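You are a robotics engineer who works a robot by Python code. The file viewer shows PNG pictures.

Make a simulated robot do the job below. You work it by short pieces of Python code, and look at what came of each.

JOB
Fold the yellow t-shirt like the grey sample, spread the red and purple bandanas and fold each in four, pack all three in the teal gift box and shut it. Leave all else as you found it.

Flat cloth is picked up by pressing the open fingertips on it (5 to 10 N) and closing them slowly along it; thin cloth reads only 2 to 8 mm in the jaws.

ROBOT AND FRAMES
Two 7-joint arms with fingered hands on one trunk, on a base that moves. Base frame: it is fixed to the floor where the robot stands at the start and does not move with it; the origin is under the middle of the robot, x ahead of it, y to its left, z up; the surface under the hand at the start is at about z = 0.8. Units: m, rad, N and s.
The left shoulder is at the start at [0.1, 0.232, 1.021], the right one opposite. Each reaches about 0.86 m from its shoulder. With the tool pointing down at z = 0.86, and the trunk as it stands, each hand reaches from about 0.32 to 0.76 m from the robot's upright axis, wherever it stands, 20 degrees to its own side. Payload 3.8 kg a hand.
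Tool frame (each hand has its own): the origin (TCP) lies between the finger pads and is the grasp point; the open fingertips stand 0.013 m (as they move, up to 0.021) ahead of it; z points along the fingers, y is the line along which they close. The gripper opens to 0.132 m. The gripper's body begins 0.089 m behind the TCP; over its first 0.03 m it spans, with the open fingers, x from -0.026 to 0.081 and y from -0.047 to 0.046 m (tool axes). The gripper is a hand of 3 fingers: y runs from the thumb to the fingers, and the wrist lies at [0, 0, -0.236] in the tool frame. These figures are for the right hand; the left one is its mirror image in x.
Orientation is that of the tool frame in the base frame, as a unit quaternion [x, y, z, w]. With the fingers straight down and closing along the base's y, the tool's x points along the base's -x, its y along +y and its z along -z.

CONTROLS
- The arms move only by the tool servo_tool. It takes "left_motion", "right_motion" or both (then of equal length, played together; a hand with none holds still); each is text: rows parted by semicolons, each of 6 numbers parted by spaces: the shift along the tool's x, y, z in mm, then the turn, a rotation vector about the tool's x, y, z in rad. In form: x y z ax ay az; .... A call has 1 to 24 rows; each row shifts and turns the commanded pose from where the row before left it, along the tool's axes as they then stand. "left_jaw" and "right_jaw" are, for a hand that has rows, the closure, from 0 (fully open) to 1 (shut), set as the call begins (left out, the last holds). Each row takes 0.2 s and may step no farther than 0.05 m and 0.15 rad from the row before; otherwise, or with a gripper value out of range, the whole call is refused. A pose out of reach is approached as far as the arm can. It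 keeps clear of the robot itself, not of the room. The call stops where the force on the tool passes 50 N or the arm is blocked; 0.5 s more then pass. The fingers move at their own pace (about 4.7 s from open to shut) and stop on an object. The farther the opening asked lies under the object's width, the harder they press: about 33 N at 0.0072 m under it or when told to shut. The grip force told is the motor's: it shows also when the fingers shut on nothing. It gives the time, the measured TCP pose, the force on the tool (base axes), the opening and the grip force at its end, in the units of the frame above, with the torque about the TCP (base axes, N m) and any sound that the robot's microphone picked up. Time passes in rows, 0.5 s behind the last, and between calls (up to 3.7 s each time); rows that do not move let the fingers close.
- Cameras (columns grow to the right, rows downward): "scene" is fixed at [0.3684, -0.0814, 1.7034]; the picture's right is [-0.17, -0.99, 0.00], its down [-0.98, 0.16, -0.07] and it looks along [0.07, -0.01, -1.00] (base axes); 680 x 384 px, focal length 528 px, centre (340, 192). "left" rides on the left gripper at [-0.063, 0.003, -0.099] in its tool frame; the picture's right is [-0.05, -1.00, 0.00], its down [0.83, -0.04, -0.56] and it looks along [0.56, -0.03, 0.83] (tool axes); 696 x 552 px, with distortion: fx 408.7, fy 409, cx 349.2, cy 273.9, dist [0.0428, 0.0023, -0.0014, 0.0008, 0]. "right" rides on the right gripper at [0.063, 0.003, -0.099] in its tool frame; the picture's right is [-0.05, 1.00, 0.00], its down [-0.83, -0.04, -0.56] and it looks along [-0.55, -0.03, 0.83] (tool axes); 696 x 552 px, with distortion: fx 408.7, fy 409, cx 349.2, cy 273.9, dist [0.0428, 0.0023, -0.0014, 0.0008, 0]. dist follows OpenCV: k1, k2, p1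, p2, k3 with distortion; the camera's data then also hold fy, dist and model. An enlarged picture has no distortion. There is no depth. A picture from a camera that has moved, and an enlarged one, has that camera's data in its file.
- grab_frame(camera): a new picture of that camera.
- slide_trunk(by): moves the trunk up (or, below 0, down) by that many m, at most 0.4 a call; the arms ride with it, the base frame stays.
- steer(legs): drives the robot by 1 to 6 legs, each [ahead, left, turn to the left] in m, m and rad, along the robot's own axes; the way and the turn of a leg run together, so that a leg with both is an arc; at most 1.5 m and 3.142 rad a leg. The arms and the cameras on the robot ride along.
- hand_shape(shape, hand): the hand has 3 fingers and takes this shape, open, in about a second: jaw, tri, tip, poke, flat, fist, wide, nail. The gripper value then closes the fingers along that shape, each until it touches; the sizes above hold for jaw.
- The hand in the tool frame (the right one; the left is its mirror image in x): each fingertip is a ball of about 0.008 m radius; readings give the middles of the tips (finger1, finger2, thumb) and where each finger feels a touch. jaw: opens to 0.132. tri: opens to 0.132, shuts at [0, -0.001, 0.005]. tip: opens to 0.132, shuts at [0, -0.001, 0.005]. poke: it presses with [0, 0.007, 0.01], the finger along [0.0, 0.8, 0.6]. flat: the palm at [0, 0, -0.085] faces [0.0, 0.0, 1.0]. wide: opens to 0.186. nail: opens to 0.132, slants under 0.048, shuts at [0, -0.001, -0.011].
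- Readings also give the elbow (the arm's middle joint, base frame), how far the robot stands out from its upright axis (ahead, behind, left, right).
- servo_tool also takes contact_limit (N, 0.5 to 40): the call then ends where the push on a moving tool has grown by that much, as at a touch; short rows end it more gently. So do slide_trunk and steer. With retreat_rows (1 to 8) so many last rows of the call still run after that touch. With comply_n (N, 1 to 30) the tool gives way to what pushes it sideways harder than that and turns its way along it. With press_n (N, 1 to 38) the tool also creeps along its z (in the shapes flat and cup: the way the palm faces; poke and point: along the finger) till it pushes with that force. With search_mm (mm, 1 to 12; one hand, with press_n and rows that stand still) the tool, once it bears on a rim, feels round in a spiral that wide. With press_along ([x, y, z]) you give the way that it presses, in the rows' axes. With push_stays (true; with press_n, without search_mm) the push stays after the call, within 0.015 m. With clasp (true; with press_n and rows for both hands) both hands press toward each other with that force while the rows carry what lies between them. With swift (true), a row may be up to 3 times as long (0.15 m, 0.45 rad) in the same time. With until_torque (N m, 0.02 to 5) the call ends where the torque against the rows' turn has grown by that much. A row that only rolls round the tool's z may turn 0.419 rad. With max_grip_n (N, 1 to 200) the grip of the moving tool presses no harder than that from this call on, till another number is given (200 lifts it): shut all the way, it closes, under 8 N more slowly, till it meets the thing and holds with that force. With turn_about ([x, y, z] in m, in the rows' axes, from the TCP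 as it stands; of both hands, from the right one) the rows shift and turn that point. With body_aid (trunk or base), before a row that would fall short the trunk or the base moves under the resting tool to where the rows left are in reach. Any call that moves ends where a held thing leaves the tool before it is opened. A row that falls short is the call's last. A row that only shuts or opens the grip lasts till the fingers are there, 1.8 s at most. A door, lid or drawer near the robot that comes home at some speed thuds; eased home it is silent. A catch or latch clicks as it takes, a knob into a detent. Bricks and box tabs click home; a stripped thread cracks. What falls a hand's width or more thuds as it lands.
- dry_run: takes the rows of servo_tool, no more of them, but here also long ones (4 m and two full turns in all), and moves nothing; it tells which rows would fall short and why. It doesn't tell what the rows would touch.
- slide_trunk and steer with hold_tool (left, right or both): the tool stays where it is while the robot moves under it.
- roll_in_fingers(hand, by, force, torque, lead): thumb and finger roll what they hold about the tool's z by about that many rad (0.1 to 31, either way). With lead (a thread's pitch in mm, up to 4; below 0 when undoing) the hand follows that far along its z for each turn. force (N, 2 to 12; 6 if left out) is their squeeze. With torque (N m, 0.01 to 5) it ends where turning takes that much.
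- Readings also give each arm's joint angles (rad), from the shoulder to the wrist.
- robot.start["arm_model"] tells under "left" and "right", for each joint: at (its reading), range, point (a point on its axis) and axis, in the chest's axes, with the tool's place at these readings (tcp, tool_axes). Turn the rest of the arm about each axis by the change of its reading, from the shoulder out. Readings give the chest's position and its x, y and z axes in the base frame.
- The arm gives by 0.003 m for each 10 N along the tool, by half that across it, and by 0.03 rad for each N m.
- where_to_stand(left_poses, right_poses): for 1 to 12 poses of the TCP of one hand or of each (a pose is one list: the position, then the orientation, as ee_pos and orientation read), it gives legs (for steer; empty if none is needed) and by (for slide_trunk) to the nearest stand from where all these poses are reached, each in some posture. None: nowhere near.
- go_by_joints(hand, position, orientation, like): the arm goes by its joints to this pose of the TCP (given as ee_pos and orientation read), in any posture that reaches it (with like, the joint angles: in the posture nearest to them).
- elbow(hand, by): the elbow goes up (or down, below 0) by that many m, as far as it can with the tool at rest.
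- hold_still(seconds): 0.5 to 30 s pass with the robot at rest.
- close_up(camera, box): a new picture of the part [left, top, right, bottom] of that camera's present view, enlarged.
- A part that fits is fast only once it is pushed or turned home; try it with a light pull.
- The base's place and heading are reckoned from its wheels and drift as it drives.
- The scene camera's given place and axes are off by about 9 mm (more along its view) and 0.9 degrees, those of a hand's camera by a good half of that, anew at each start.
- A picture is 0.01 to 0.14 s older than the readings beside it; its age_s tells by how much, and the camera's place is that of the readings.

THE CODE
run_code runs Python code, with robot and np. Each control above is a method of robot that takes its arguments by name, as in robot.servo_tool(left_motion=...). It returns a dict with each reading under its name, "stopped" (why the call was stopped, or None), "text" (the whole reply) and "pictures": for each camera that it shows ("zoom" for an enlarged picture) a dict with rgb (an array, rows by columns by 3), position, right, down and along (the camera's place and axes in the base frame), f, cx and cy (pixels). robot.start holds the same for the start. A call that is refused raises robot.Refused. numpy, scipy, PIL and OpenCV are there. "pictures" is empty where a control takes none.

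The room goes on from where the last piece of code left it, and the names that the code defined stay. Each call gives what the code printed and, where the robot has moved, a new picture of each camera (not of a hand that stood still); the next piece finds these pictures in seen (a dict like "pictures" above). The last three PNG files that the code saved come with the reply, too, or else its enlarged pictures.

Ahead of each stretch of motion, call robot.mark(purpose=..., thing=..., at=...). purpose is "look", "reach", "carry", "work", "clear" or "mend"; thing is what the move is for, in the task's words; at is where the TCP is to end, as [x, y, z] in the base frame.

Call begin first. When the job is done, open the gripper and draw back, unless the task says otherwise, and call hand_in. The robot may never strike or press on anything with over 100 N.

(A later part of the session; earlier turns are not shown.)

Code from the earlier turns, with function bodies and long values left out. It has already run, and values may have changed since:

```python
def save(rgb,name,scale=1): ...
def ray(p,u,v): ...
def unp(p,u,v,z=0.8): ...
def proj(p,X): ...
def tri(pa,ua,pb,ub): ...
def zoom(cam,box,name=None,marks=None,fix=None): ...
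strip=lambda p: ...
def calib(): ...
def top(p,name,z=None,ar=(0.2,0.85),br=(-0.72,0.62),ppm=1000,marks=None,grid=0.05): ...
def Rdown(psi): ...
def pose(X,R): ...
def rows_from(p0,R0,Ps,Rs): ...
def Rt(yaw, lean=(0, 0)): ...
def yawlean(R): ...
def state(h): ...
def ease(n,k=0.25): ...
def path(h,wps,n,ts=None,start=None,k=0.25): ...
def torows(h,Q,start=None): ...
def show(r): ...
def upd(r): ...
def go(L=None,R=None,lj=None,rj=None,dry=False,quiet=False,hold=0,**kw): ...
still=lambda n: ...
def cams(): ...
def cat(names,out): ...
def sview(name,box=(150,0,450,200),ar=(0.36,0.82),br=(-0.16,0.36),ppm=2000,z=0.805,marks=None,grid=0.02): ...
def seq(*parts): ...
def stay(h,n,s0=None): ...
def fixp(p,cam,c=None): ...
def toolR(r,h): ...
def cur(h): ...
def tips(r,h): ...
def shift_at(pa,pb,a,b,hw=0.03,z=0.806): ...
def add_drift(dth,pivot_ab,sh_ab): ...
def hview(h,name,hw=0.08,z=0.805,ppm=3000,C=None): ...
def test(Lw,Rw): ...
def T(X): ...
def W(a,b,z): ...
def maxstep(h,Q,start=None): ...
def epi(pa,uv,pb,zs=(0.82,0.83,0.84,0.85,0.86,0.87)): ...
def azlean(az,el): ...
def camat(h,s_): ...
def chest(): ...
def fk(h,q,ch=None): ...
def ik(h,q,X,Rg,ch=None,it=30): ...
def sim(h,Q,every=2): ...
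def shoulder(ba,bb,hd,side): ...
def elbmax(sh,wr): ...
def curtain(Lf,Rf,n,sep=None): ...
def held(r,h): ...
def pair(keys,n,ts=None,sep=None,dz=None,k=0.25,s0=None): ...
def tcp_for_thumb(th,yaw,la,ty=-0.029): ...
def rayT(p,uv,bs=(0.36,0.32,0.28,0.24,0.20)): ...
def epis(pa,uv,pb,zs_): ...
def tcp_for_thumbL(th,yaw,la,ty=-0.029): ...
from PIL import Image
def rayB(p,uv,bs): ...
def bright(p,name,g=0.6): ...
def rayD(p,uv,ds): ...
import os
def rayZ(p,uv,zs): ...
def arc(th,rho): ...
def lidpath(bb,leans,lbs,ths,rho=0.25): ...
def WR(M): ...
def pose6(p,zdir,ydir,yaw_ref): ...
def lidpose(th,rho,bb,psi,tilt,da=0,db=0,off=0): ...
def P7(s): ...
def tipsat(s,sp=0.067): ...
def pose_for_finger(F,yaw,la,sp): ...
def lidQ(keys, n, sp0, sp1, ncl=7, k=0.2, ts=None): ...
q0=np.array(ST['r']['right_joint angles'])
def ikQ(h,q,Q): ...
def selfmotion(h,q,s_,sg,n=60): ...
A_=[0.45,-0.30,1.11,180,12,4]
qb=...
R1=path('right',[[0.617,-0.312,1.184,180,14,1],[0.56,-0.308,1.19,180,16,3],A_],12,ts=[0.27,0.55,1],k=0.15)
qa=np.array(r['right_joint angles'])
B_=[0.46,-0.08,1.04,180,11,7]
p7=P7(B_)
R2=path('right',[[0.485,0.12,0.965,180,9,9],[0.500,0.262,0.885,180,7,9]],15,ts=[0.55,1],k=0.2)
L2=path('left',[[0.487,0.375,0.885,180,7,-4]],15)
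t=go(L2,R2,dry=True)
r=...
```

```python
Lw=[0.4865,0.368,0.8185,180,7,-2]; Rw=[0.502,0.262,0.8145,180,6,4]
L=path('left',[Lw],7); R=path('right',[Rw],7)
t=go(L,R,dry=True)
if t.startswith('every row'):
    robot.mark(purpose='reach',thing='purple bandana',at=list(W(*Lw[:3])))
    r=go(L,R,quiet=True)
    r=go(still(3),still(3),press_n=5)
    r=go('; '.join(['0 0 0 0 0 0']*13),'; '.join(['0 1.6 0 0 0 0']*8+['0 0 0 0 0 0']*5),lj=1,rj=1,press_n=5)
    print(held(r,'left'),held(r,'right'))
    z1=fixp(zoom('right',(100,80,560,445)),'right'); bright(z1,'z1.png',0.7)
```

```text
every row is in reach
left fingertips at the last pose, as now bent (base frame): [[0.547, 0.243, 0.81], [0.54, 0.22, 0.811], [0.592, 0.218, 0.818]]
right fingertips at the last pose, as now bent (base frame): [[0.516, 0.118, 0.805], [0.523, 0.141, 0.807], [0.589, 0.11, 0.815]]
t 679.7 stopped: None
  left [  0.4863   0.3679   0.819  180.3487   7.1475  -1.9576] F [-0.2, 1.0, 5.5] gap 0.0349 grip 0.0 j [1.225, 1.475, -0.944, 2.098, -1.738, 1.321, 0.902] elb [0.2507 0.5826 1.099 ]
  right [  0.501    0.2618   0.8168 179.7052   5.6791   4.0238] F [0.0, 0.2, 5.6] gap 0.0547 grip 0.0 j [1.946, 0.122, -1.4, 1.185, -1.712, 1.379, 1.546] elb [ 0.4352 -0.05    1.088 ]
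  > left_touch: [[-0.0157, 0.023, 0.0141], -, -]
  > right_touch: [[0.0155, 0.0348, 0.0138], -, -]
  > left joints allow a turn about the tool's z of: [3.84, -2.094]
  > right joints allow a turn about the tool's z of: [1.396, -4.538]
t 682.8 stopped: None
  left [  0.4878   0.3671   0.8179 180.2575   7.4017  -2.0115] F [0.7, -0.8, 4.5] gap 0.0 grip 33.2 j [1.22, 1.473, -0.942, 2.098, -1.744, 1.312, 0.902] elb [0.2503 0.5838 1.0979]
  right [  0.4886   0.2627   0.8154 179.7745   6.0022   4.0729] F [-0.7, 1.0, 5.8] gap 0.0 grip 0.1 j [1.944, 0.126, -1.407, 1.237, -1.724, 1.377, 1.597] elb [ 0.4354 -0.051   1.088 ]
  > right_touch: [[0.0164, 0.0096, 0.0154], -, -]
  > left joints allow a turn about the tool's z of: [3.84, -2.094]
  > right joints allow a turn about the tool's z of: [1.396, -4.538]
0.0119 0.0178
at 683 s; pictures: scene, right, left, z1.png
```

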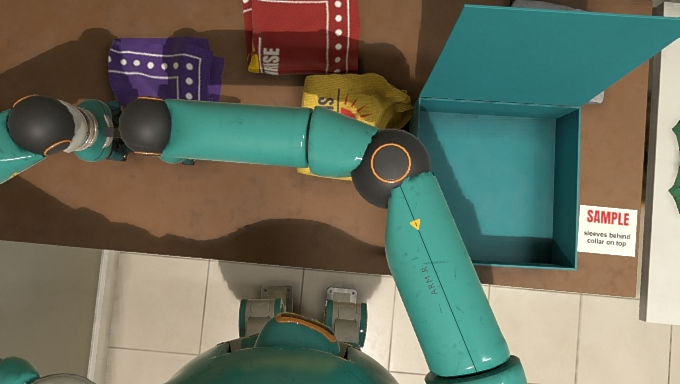

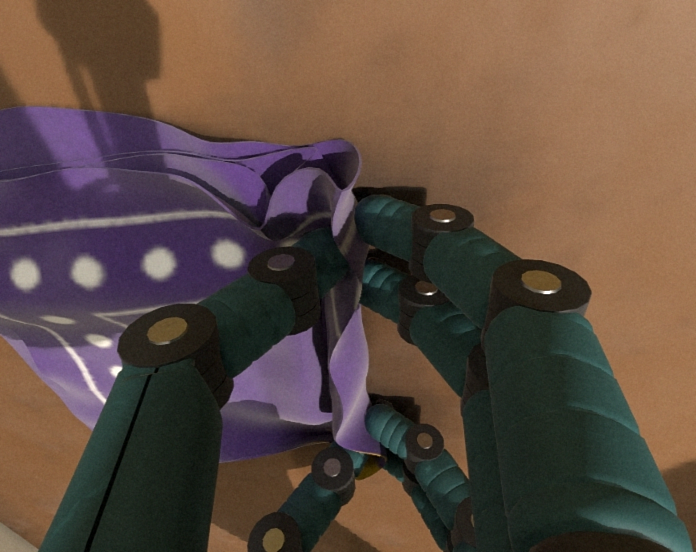

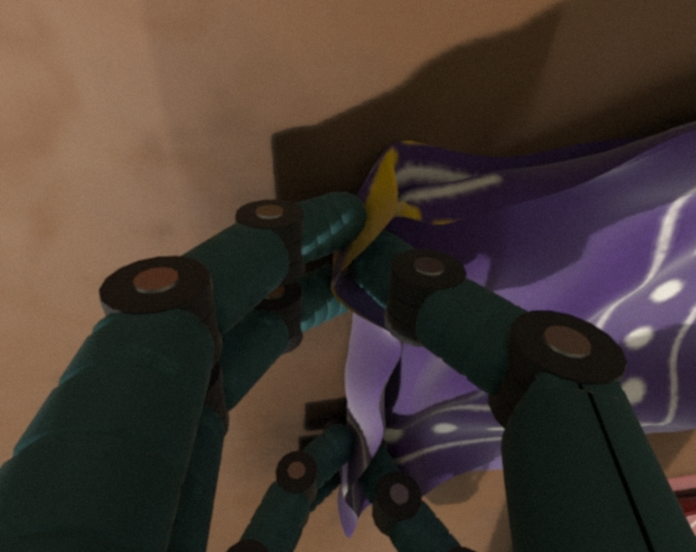

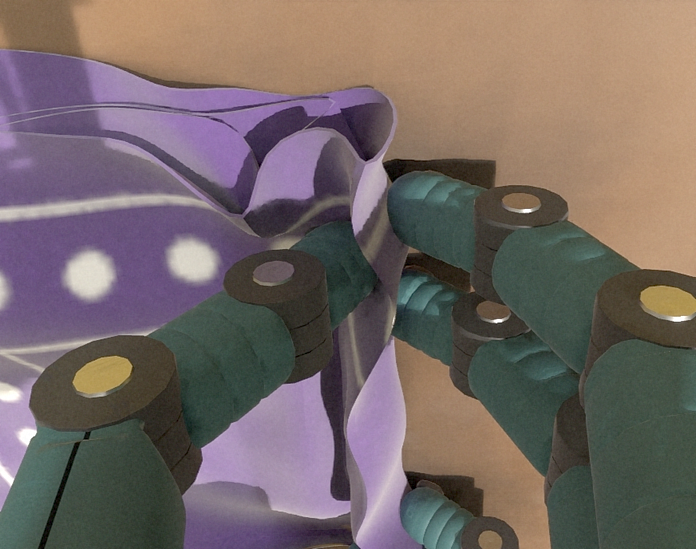

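```python
r=go(R=still(4),rj=1)
print(held(r,'left'),held(r,'right'),np.round(r['right_fingertips'],4))
z1=fixp(zoom('right',(170,110,450,332)),'right'); bright(z1,'z1.png',0.6)
z2=fixp(zoom('left',(260,110,560,348)),'left'); bright(z2,'z2.png',0.5)
```

```text
t 684.2 stopped: None
  left [  0.4879   0.3671   0.8179 180.2575   7.4017  -2.0115] F [0.3, -1.1, 4.4] gap 0.0 grip 32.8 j [1.222, 1.473, -0.942, 2.1, -1.744, 1.312, 0.902] elb [0.2503 0.5838 1.0979]
  right [  0.4893   0.2625   0.8141 179.9355   6.158    4.1035] F [0.9, 1.1, 2.6] gap 0.0 grip 32.8 j [1.943, 0.126, -1.408, 1.237, -1.728, 1.375, 1.597] elb [ 0.4354 -0.0511  1.087 ]
  > right joints allow a turn about the tool's z of: [1.396, -4.538]
0.0119 0.0112 [[ 0.013   0.0035  0.0038]
 [-0.0113  0.0062  0.0058]
 [ 0.     -0.005   0.0047]]
at 684 s; pictures: scene, z1.png, z2.png
```

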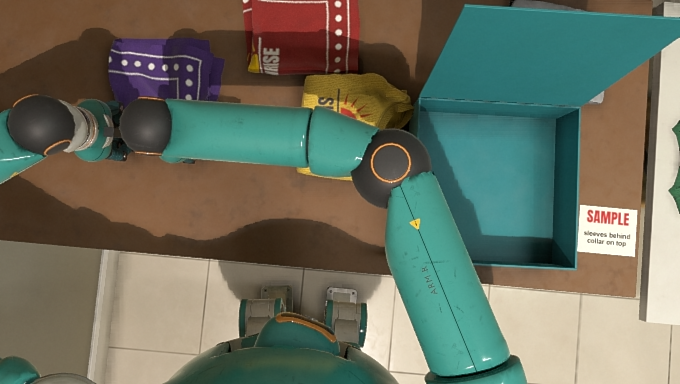

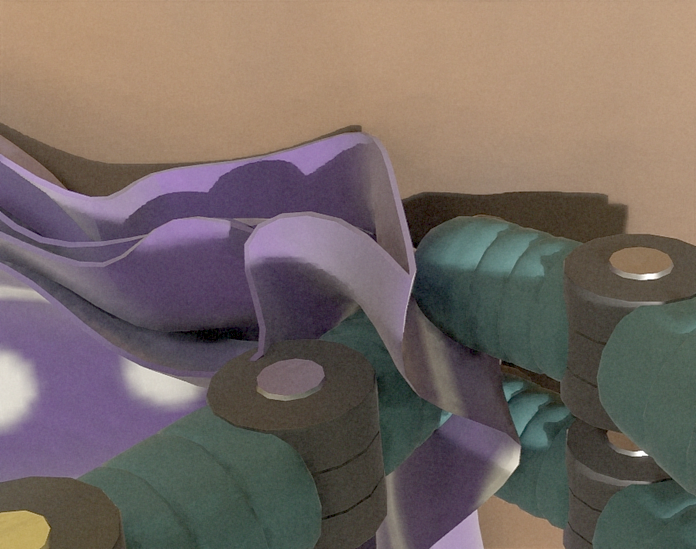

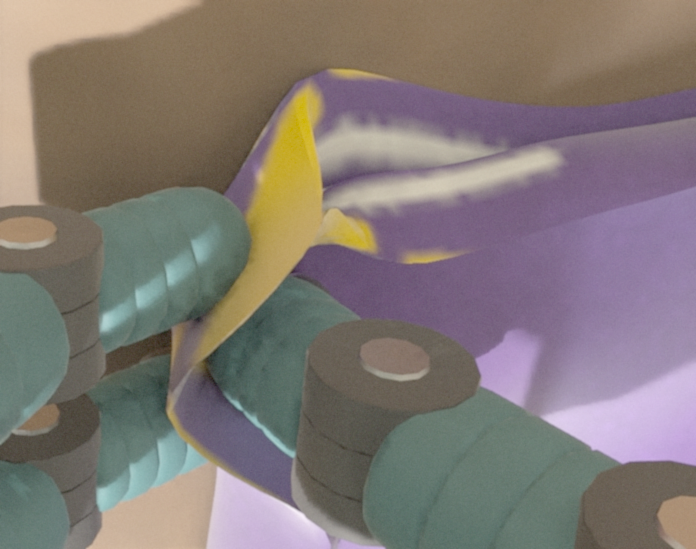

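```python
L,R=pair([(0.494,0.315,0.858,90,9,0)],6,dz=0.003)
robot.mark(purpose='carry',thing='purple bandana',at=list(W(0.535,-0.24,1.0)))
r=go(L,R)
print(held(r,'left'),held(r,'right'))
z1=fixp(zoom('right',(100,60,460,345)),'right'); bright(z1,'z1.png',0.6)
```

```text
t 685.8 stopped: None
  left [  0.4934   0.3671   0.8581 179.3611   8.3682  -0.2231] F [-0.6, -2.0, 0.1] gap 0.0 grip 33.1 j [1.295, 1.491, -0.901, 2.119, -1.698, 1.408, 0.904] elb [0.2538 0.5815 1.1129]
  right [  0.4939   0.2626   0.8557 179.2693   8.6524   0.1334] F [1.4, 2.2, 0.1] gap 0.0 grip 33.3 j [2.039, 0.101, -1.388, 1.199, -1.691, 1.48, 1.607] elb [ 0.4305 -0.036   1.1161]
  > left joints allow a turn about the tool's z of: [3.84, -2.094]
  > right joints allow a turn about the tool's z of: [1.396, -4.538]
0.0119 0.0112
at 686 s; pictures: scene, right, left, z1.png
```

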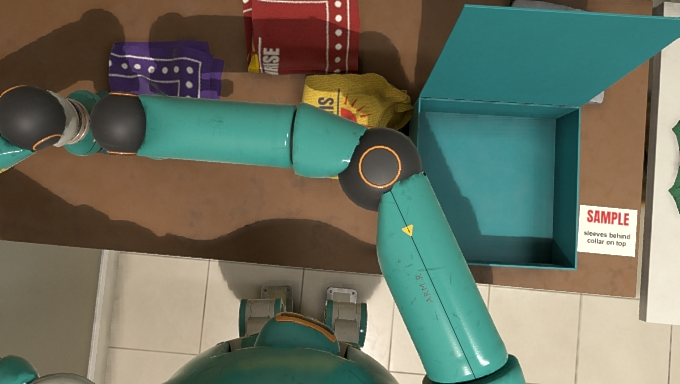

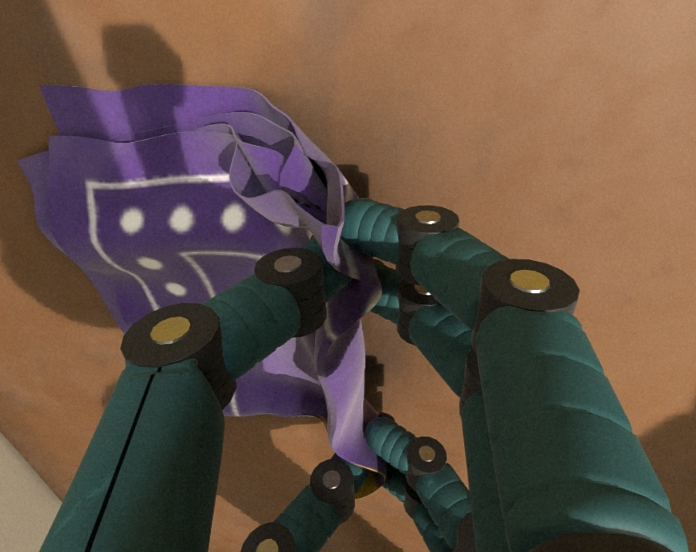

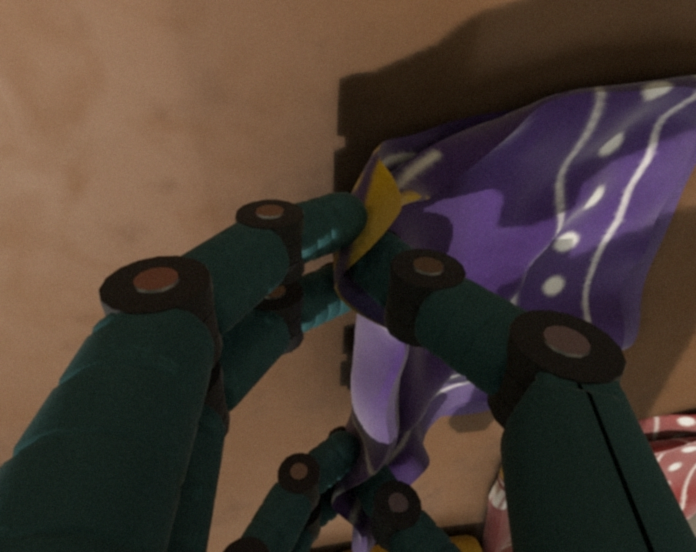

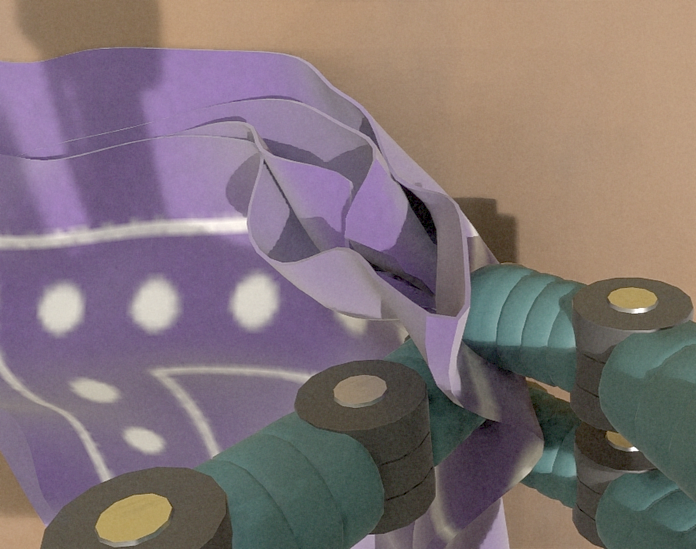

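```python
L,R=pair([(0.52,0.315,0.925,90,14,0)],7,dz=0.003,sep=0.103)
L[:,5]+=-4*ease(7,0.25); R[:,5]+=7*ease(7,0.25)
r=go(L,R)
print(held(r,'left'),held(r,'right'))
z1=fixp(zoom('right',(140,40,500,325)),'right'); bright(z1,'z1.png',0.6)
```

```text
t 687.7 stopped: None
  left [  0.5197   0.3671   0.9261 178.854   14.121   -3.5555] F [-0.3, -0.7, 0.0] gap 0.0 grip 33.4 j [1.363, 1.548, -0.799, 2.086, -1.593, 1.41, 0.836] elb [0.246  0.5842 1.1369]
  right [  0.52     0.2635   0.9229 178.7613  14.0925   6.5009] F [0.7, 1.2, -0.1] gap 0.0 grip 33.2 j [2.108, 0.22, -1.321, 1.316, -1.719, 1.454, 1.639] elb [ 0.4409 -0.0642  1.1508]
  > left joints allow a turn about the tool's z of: [3.84, -2.094]
  > right joints allow a turn about the tool's z of: [1.396, -4.538]
0.0119 0.0112
at 688 s; pictures: scene, right, left, z1.png
```

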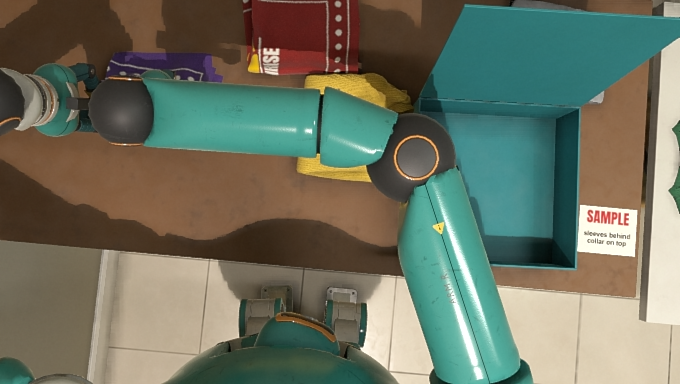

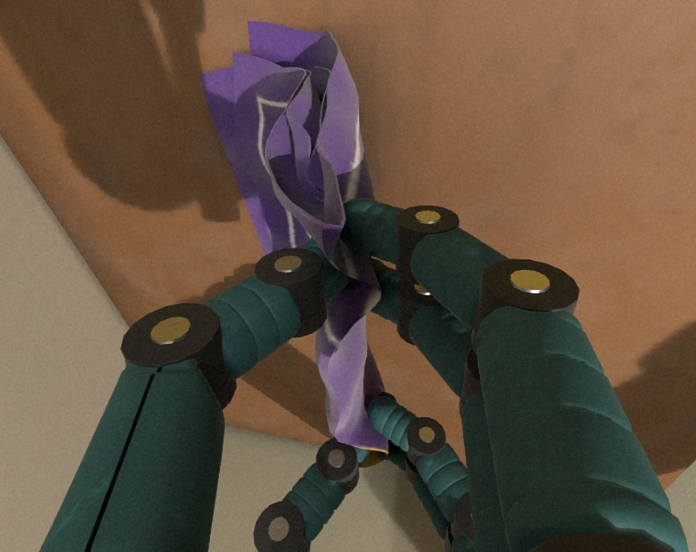

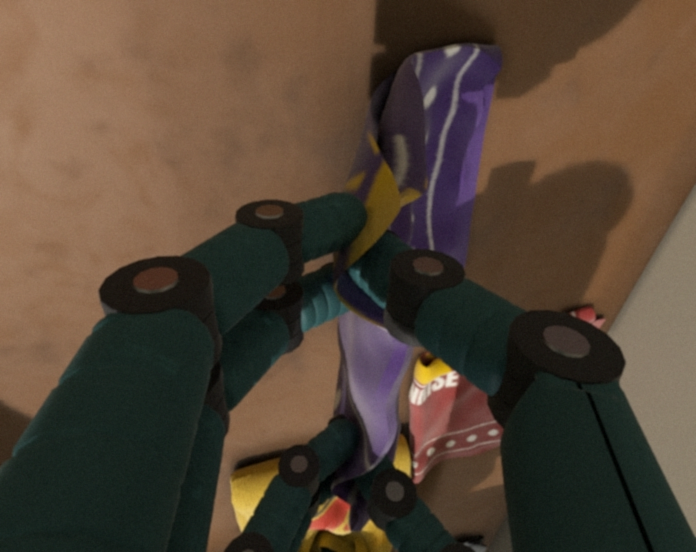

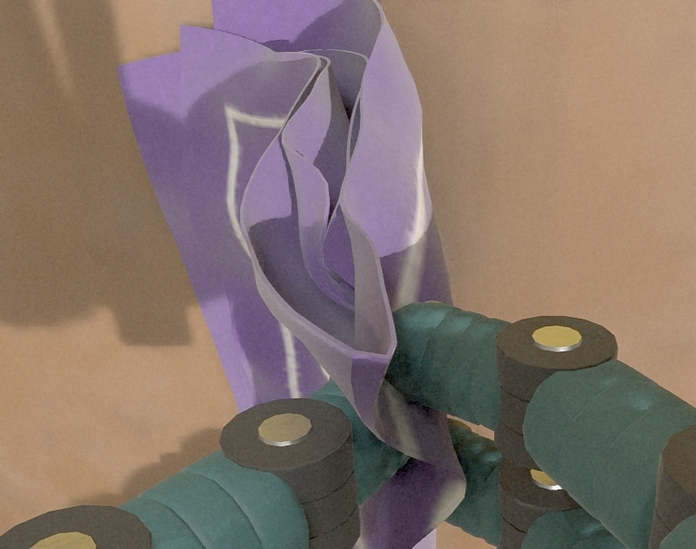

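```python
L,R=pair([(0.545,0.31,1.0,90,18,0),(0.535,0.24,1.075,90,20,0),(0.51,0.10,1.105,90,20,0)],20,ts=[0.3,0.62,1],dz=0.003,sep=0.103)
u=ease(20,0.25); L[:,5]+=-8*u; R[:,5]+=7*u
t=go(L,R,dry=True)
if t.startswith('every row'):
    r=go(L,R)
    print(held(r,'left'),held(r,'right'))
    z1=fixp(zoom('right',(160,0,520,285)),'right'); bright(z1,'z1.png',0.6)
```

```text
every row is in reach
left fingertips at the last pose, as now bent (base frame): [[0.535, 0.023, 1.1], [0.527, 0.0, 1.104], [0.541, 0.009, 1.107]]
right fingertips at the last pose, as now bent (base frame): [[0.499, -0.099, 1.096], [0.505, -0.075, 1.097], [0.511, -0.09, 1.101]]
t 692.0 stopped: None
  left [  0.5099   0.1519   1.1076 178.6876  20.0537  -8.0353] F [-0.9, -2.4, -0.2] gap 0.0 grip 33.4 j [2.059, 1.047, -0.885, 1.988, -1.454, 1.742, 1.37] elb [0.3798 0.4531 1.2099]
  right [  0.5104   0.0483   1.1029 178.7812  20.052    7.1789] F [1.7, 2.5, 0.1] gap 0.0 grip 32.8 j [2.203, 0.906, -1.045, 1.925, -1.47, 1.712, 1.621] elb [ 0.4303 -0.2691  1.238 ]
  > left joints allow a turn about the tool's z of: [4.363, -1.571]
  > right joints allow a turn about the tool's z of: [1.396, -4.538]
0.0119 0.0112
at 692 s; pictures: scene, right, left, z1.png
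```

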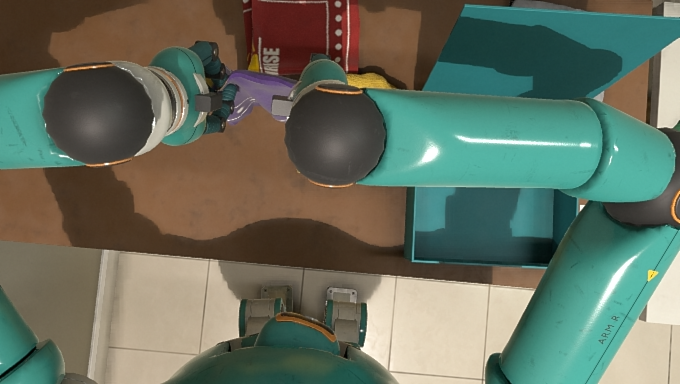

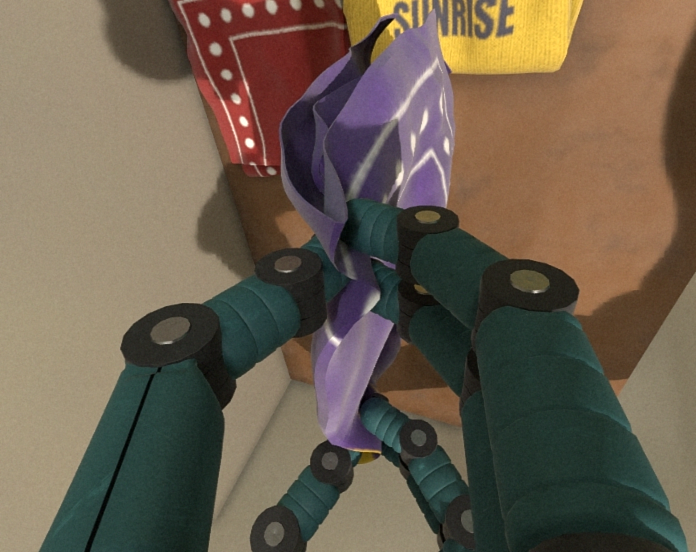

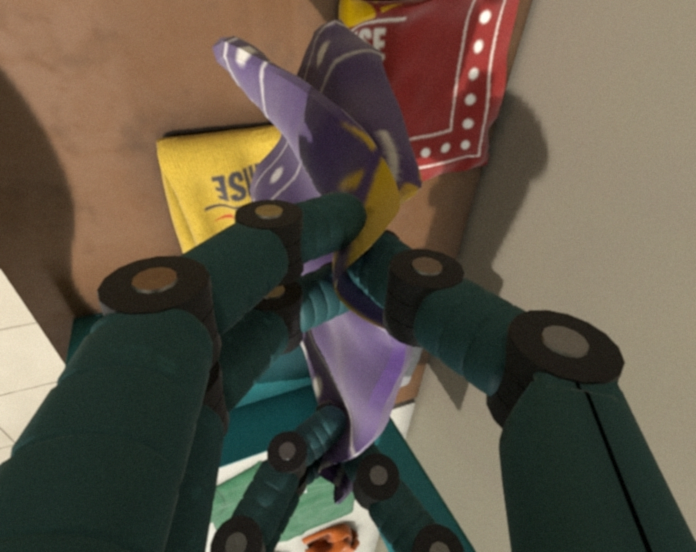

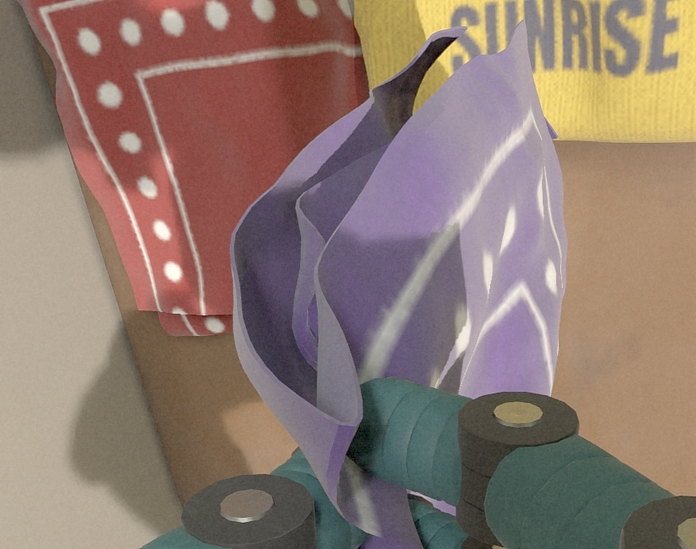

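```python
pl=fixp(robot.grab_frame(camera='left')['pictures']['left'],'left'); pr=fixp(robot.grab_frame(camera='right')['pictures']['right'],'right')
bright(pl,'l.png',0.7); bright(pr,'r.png',0.7)
for uv in [(222,45),(330,22),(417,190),(252,195),(300,75)]: rayZ(pl,uv,[1.08,0.96,0.94])
print()
for uv in [(432,10),(398,15),(352,48),(452,140),(282,130)]: rayZ(pr,uv,[1.08,0.96,0.94])
```

```text
(222, 45) [[0.484, 0.202, 1.08], [0.495, 0.174, 0.96], [0.496, 0.17, 0.94]]
(330, 22) [[0.51, 0.207, 1.08], [0.549, 0.183, 0.96], [0.555, 0.179, 0.94]]
(417, 190) [[0.542, 0.157, 1.08], [0.617, 0.079, 0.96], [0.629, 0.066, 0.94]]
(252, 195) [[0.486, 0.163, 1.08], [0.5, 0.092, 0.96], [0.502, 0.08, 0.94]]
(300, 75) [[0.502, 0.195, 1.08], [0.532, 0.16, 0.96], [0.537, 0.154, 0.94]]

(432, 10) [[0.492, -0.006, 1.08], [0.515, 0.014, 0.96], [0.518, 0.018, 0.94]]
(398, 15) [[0.5, -0.005, 1.08], [0.531, 0.016, 0.96], [0.536, 0.019, 0.94]]
(352, 48) [[0.512, 0.001, 1.08], [0.556, 0.029, 0.96], [0.563, 0.034, 0.94]]
(452, 140) [[0.486, 0.023, 1.08], [0.501, 0.076, 0.96], [0.503, 0.085, 0.94]]
(282, 130) [[0.537, 0.023, 1.08], [0.608, 0.075, 0.96], [0.62, 0.084, 0.94]]
at 693 s; pictures: l.png, r.png
```

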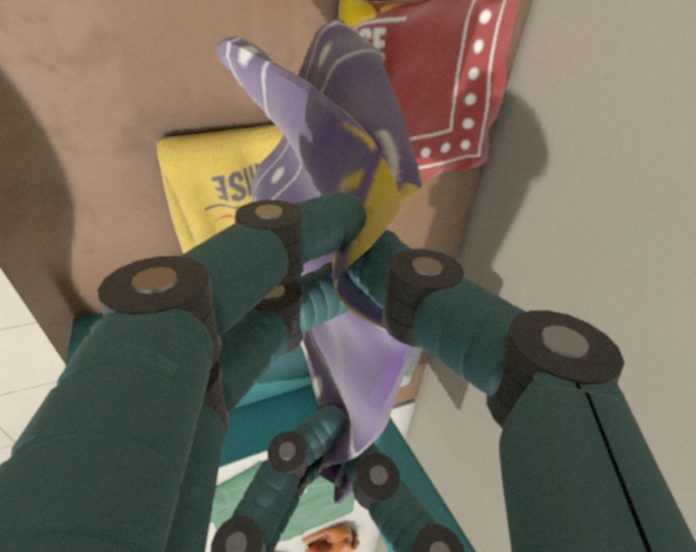

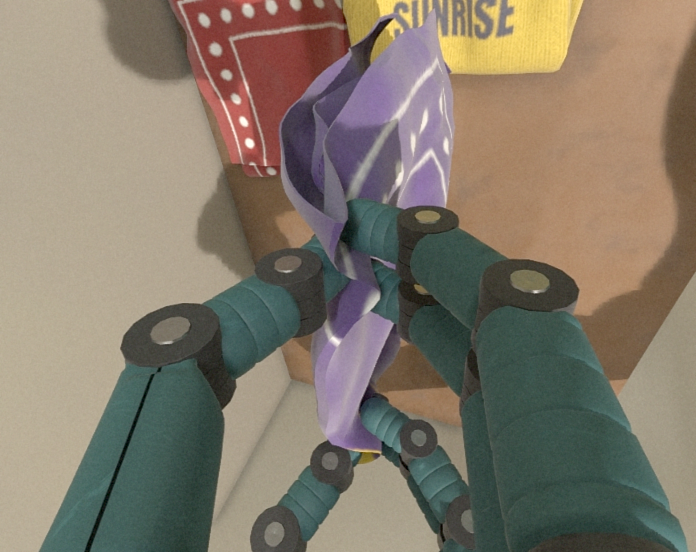

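```python
L1,R1=pair([(0.505,-0.10,1.10,91,20,0),(0.505,-0.225,1.088,92.5,20,0),(0.510,-0.238,1.04,92.8,21,0)],18,ts=[0.45,0.8,1],dz=0.003,sep=0.102)
u=ease(18,0.25); L1[:,5]+=-8-5*u-L1[:,5]; R1[:,5]+=7-3*u-R1[:,5]
L2,R2=pair([(0.536,-0.238,0.992,92.8,23,0),(0.530,-0.238,0.960,92.8,23,0),(0.486,-0.240,0.918,92.8,20,0),(0.438,-0.242,0.873,92.8,14,0),(0.402,-0.244,0.843,92.8,9,0)],22,ts=[0.22,0.38,0.6,0.82,1],dz=0.003,sep=0.102,s0=(L1[-1],R1[-1]),k=0.15)
u=ease(22,0.15); L2[:,5]=-13+2*u; R2[:,5]=4+0*u
t=go(np.vstack([L1[1::2],L2[1::2]]),np.vstack([R1[1::2],R2[1::2]]),dry=True)
if t.startswith('every row'):
    robot.mark(purpose='carry',thing='purple bandana',at=list(W(*L2[-1,:3])))
    r=go(L1,R1)
```

```text
every row is in reach
left fingertips at the last pose, as now bent (base frame): [[0.336, -0.282, 0.838], [0.33, -0.305, 0.843], [0.343, -0.296, 0.843]]
right fingertips at the last pose, as now bent (base frame): [[0.305, -0.401, 0.836], [0.309, -0.378, 0.835], [0.316, -0.392, 0.838]]
t 696.8 stopped: None
  left [  0.5093  -0.1872   1.0428 181.1028  21.2141 -13.0975] F [-0.4, -0.9, 0.1] gap 0.0 grip 33.8 j [2.295, 0.127, -1.145, 1.248, -1.742, 1.506, 1.597] elb [0.403  0.1565 1.204 ]
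  right [  0.5126  -0.2881   1.0385 181.2771  21.1205   4.2515] F [1.2, 1.2, 0.1] gap 0.0 grip 33.0 j [1.669, 1.976, -0.944, 2.168, -1.323, 1.342, 0.731] elb [ 0.1893 -0.4854  1.2189]
  > left joints allow a turn about the tool's z of: [4.538, -1.396]
  > right joints allow a turn about the tool's z of: [2.269, -3.665]
at 697 s; pictures: scene, right, left
```

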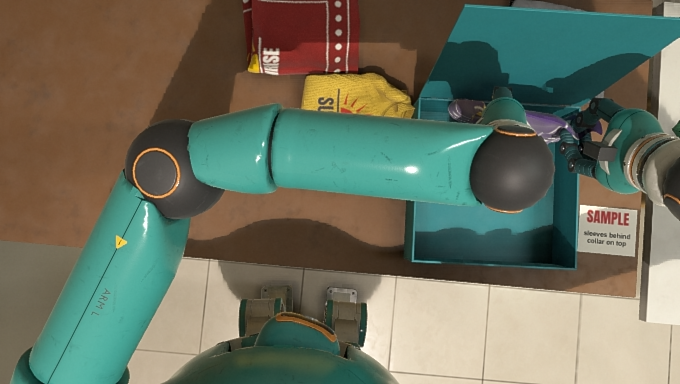

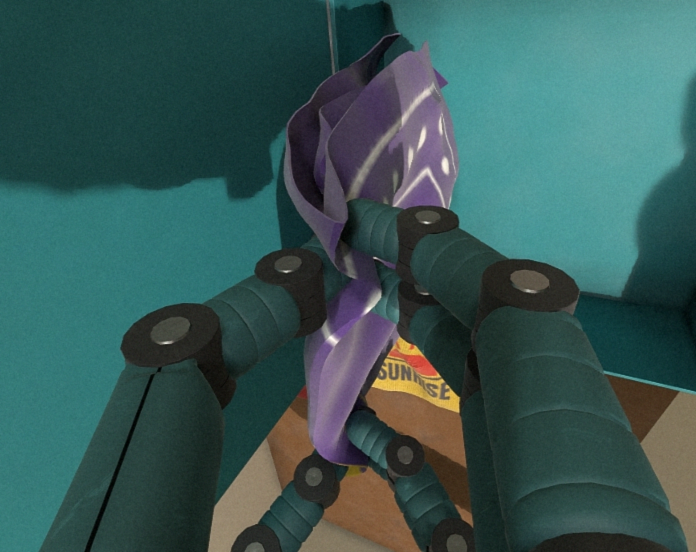

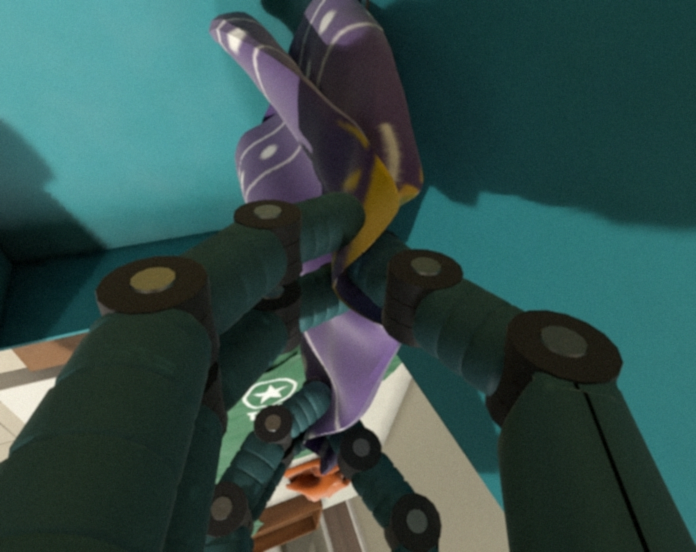

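```python
r=go(L2,R2)
print(held(r,'left'),held(r,'right'))
z3=fixp(zoom('scene',(390,80,620,290)),'scene'); bright(z3,'z3.png',0.7)
```

```text
t 702.3 stopped: None
  left [  0.3987  -0.1936   0.8453 181.4889   9.2125 -11.1215] F [-0.6, -1.8, 0.4] gap 0.0 grip 33.4 j [1.986, -0.005, -1.346, 1.464, -1.857, 1.379, 1.874] elb [0.4074 0.1444 1.0899]
  right [  0.4032  -0.2958   0.8417 181.1545   8.9803   3.6019] F [1.2, 2.1, 0.1] gap 0.0 grip 32.5 j [1.367, 2.056, -1.333, 2.471, -1.676, 0.922, 0.883] elb [ 0.1684 -0.4891  1.2169]
  > left joints allow a turn about the tool's z of: [4.887, -1.571]
  > right joints allow a turn about the tool's z of: [2.094, -3.84]
0.0119 0.0112
at 702 s; pictures: scene, right, left, z3.png
```

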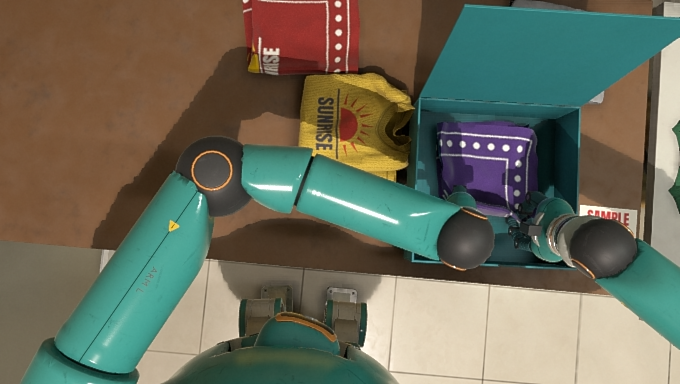

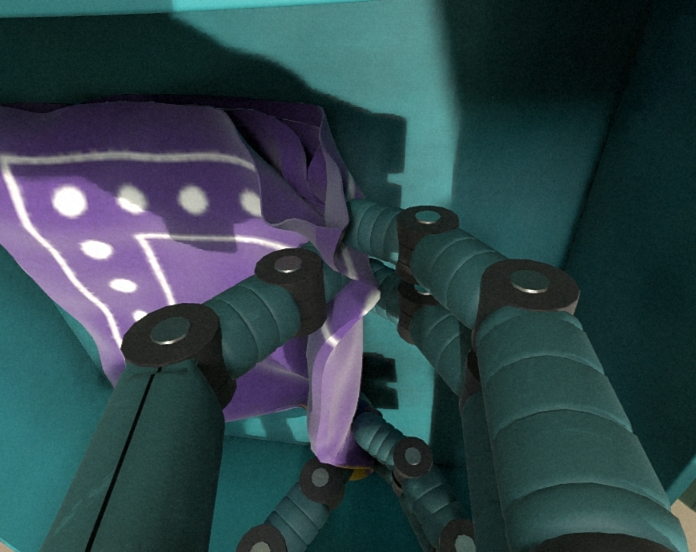

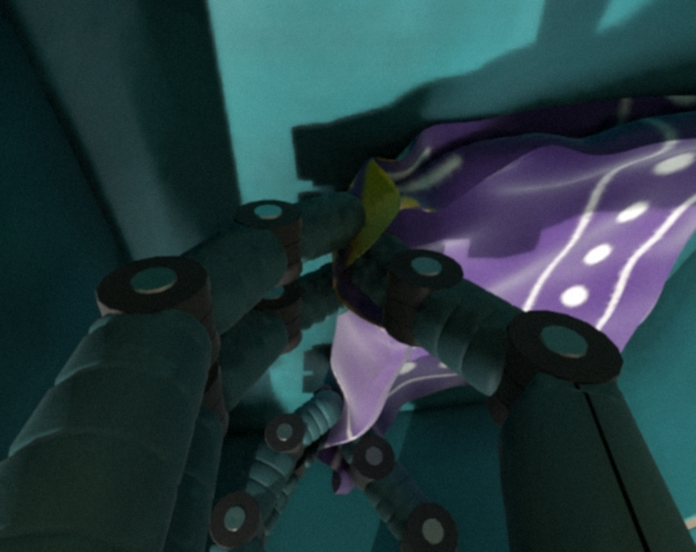

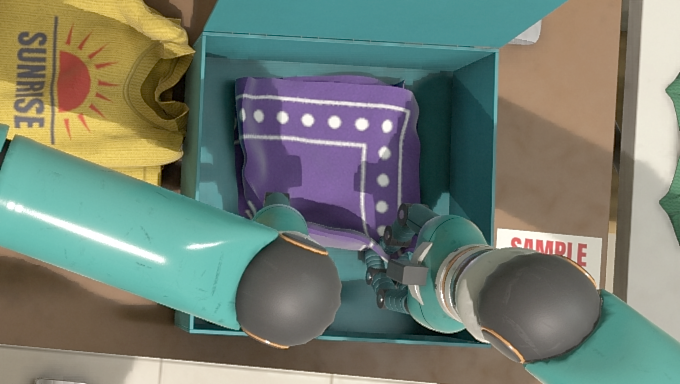

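```python
L=path('left',[[0.390,-0.193,0.833,181,8,-9],[0.380,-0.193,0.834,181,1,-9],[0.369,-0.193,0.853,181,-6,-9],[0.372,-0.19,0.93,181,-3,-10]],16,ts=[0.2,0.45,0.67,1],k=0.12)
R=path('right',[[0.395,-0.296,0.829,181,8,4],[0.385,-0.296,0.830,181,1,4],[0.374,-0.296,0.850,181,-6,4],[0.385,-0.293,0.928,181,-3,4]],16,ts=[0.2,0.45,0.67,1],k=0.12)
t=go(L,R,dry=True)
if t.startswith('every row'):
    robot.mark(purpose='clear',thing='purple bandana',at=list(W(*L[-1,:3])))
    r=go(L,R,lj=0.84,rj=0.84)
    z3=fixp(zoom('scene',(390,80,620,290)),'scene'); bright(z3,'z3.png',0.7)
```

```text
every row is in reach
left fingertips at the last pose, as now bent (base frame): [[0.308, -0.271, 0.923], [0.302, -0.294, 0.927], [0.316, -0.285, 0.926]]
right fingertips at the last pose, as now bent (base frame): [[0.286, -0.395, 0.924], [0.29, -0.372, 0.923], [0.298, -0.386, 0.924]]
t 706.1 stopped: None
  left [  0.3729  -0.19     0.9298 180.9728  -3.1564  -9.965 ] F [0.3, 0.1, 0.3] gap 0.0214 grip 0.0 j [2.066, 0.019, -1.145, 1.395, -1.576, 1.525, 1.768] elb [0.4093 0.1448 1.1231]
  right [  0.3855  -0.2935   0.9284 181.1042  -3.4936   4.324 ] F [0.8, -0.2, -0.2] gap 0.0214 grip 0.2 j [1.504, 2.079, -1.121, 2.356, -1.187, 1.33, 0.691] elb [ 0.1615 -0.4857  1.2249]
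  > left joints allow a turn about the tool's z of: [4.712, -1.222]
  > right joints allow a turn about the tool's z of: [2.269, -3.665]
at 706 s; pictures: scene, right, left, z3.png
```

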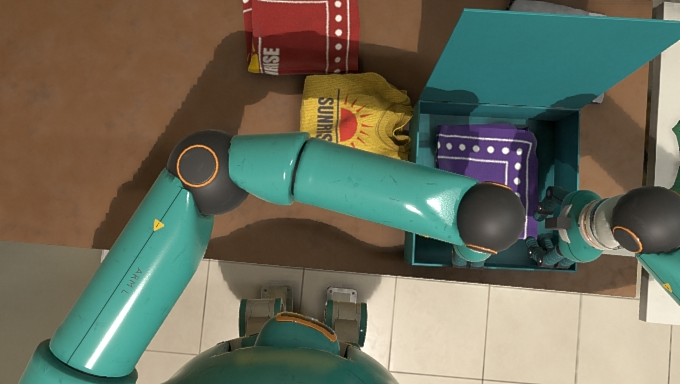

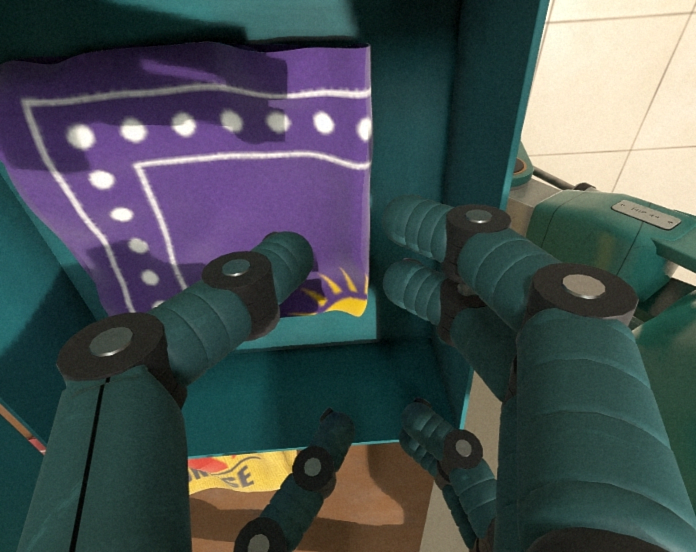

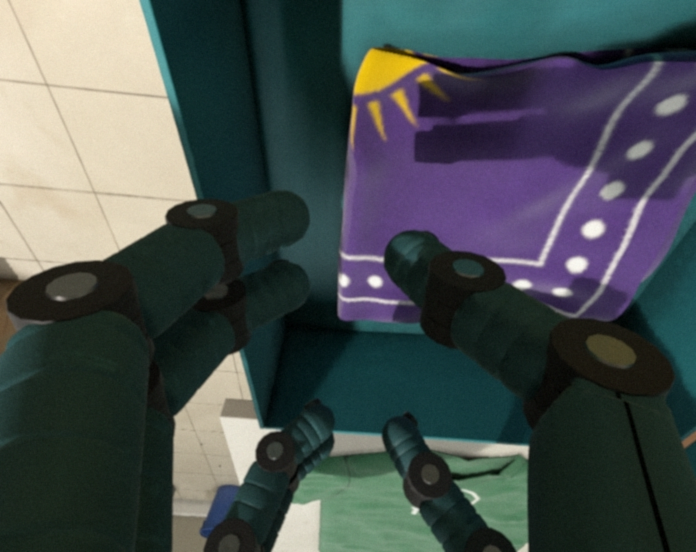

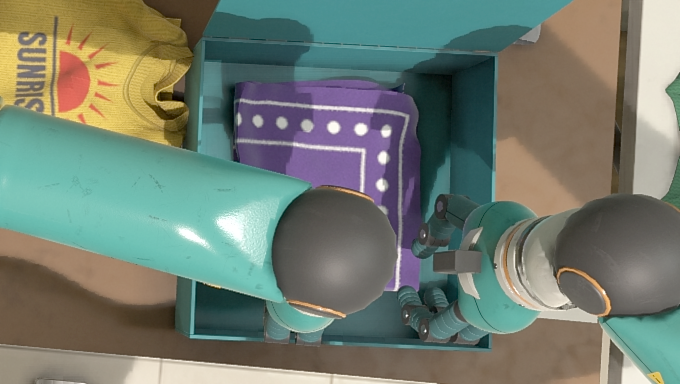

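```python
L,R=pair([(0.405,-0.13,0.955,85,0,0),(0.47,0.0,0.95,45,0,0),(0.53,0.066,0.905,0,0,0)],22,ts=[0.3,0.65,1],sep=0.12,dz=0)
u=ease(22,0.25); s0l,s0r=state('left'),state('right')
L[:,4]=s0l[4]+(-4-s0l[4])*u; L[:,5]=s0l[5]+(-12-s0l[5])*u; R[:,4]=s0r[4]+(5-s0r[4])*u; R[:,5]=s0r[5]+(-12-s0r[5])*u
L[:,3]+=(90-L[-1,3])*u; R[:,3]+=(91-R[-1,3])*u
print(maxstep('left',L),maxstep('right',R))
t=go(L,R,dry=True)
if t.startswith('every row'):
    robot.mark(purpose='reach',thing='yellow t-shirt',at=list(W(*L[-1,:3])))
    r=go(L,R,lj=0.5,rj=0.5,swift=max(maxstep('left',L)[1],maxstep('right',R)[1])>0.149)
    z3=fixp(zoom('scene',(390,80,620,290)),'scene'); bright(z3,'z3.png',0.7)
```

```text
(np.float64(27.098444604810805), np.float64(0.1224186668772373)) (np.float64(24.918527243799943), np.float64(0.12300252029938248))
every row is in reach
left fingertips at the last pose, as now bent (base frame): [[0.601, -0.079, 0.894], [0.578, -0.072, 0.896], [0.58, -0.112, 0.904]]
right fingertips at the last pose, as now bent (base frame): [[0.463, -0.042, 0.894], [0.487, -0.047, 0.896], [0.465, -0.081, 0.905]]
t 711.2 stopped: None
  left [  0.589    0.0661   0.9043  90.1491  -3.9379 -11.8976] F [0.0, 0.4, 0.5] gap 0.0659 grip 0.1 j [1.78, 0.614, -1.038, 1.365, -1.553, 1.602, -0.506] elb [0.433  0.3524 1.087 ]
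  right [  0.4703   0.0654   0.9044  91.1931   5.3786 -12.2092] F [1.0, 0.0, 0.2] gap 0.0653 grip 0.0 j [2.717, 0.436, -2.189, 1.82, -0.918, 0.97, 3.007] elb [ 0.3775 -0.1012  1.3311]
  > left joints allow a turn about the tool's z of: [2.443, -3.491]
  > right joints allow a turn about the tool's z of: [0.349, -6.283]
at 711 s; pictures: scene, right, left, z3.png
```

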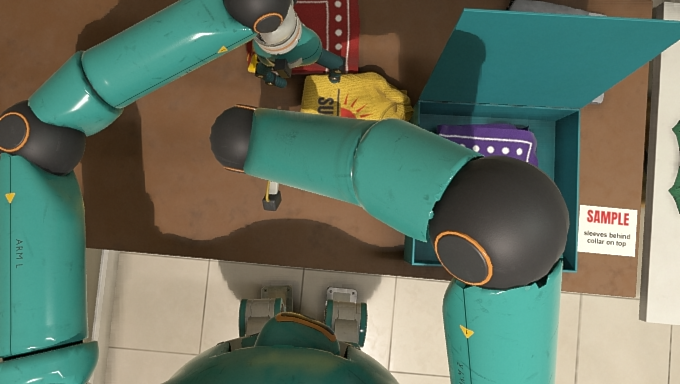

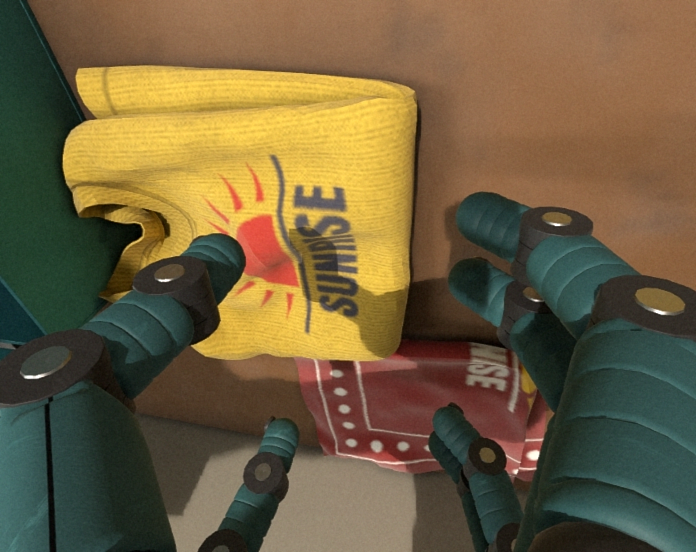

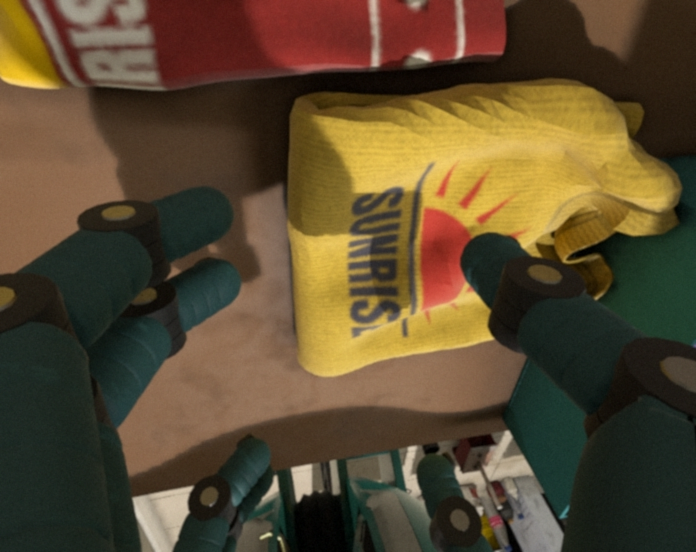

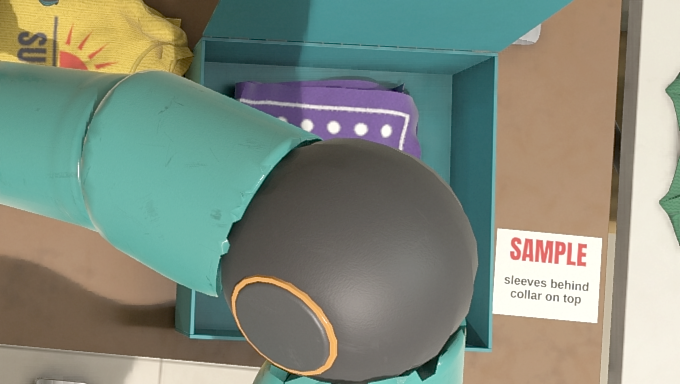

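```python
pl=fixp(robot.grab_frame(camera='left')['pictures']['left'],'left'); pr=fixp(robot.grab_frame(camera='right')['pictures']['right'],'right')
for a,b in [((435,163),(308,333)),((405,335),(273,155)),((378,195),(342,305)),((297,100),(398,352)),((305,372),(414,92))]:
    X,e=tri(pl,a,pr,b); print(T(X).round(3),round(e,4))
ims=[]
for h,p in (('left',pl),('right',pr)):
    top(p,'tmp.png',z=0.822,ar=(0.41,0.65),br=(-0.13,0.14),ppm=2000,grid=0.02,marks=T(tips(r,h))); ims.append(Image.open('tmp.png').copy())
im=Image.new('RGB',(ims[0].width*2,ims[0].height)); im.paste(ims[0],(0,0)); im.paste(ims[1],(ims[0].width,0)); im.save('both.png'); os.remove('tmp.png')
z1=fixp(zoom('right',(40,30,440,347)),'right'); bright(z1,'z1.png',0.9)
z2=fixp(zoom('left',(270,50,696,388)),'left'); bright(z2,'z2.png',0.9)
```

```text
[0.59  0.019 0.834] 0.0053
[0.476 0.014 0.828] 0.0045
[0.57  0.04  0.825] 0.0049
[0.611 0.076 0.82 ] 0.0026
[0.448 0.076 0.826] 0.0051
at 711 s; pictures: both.png, z1.png, z2.png
```

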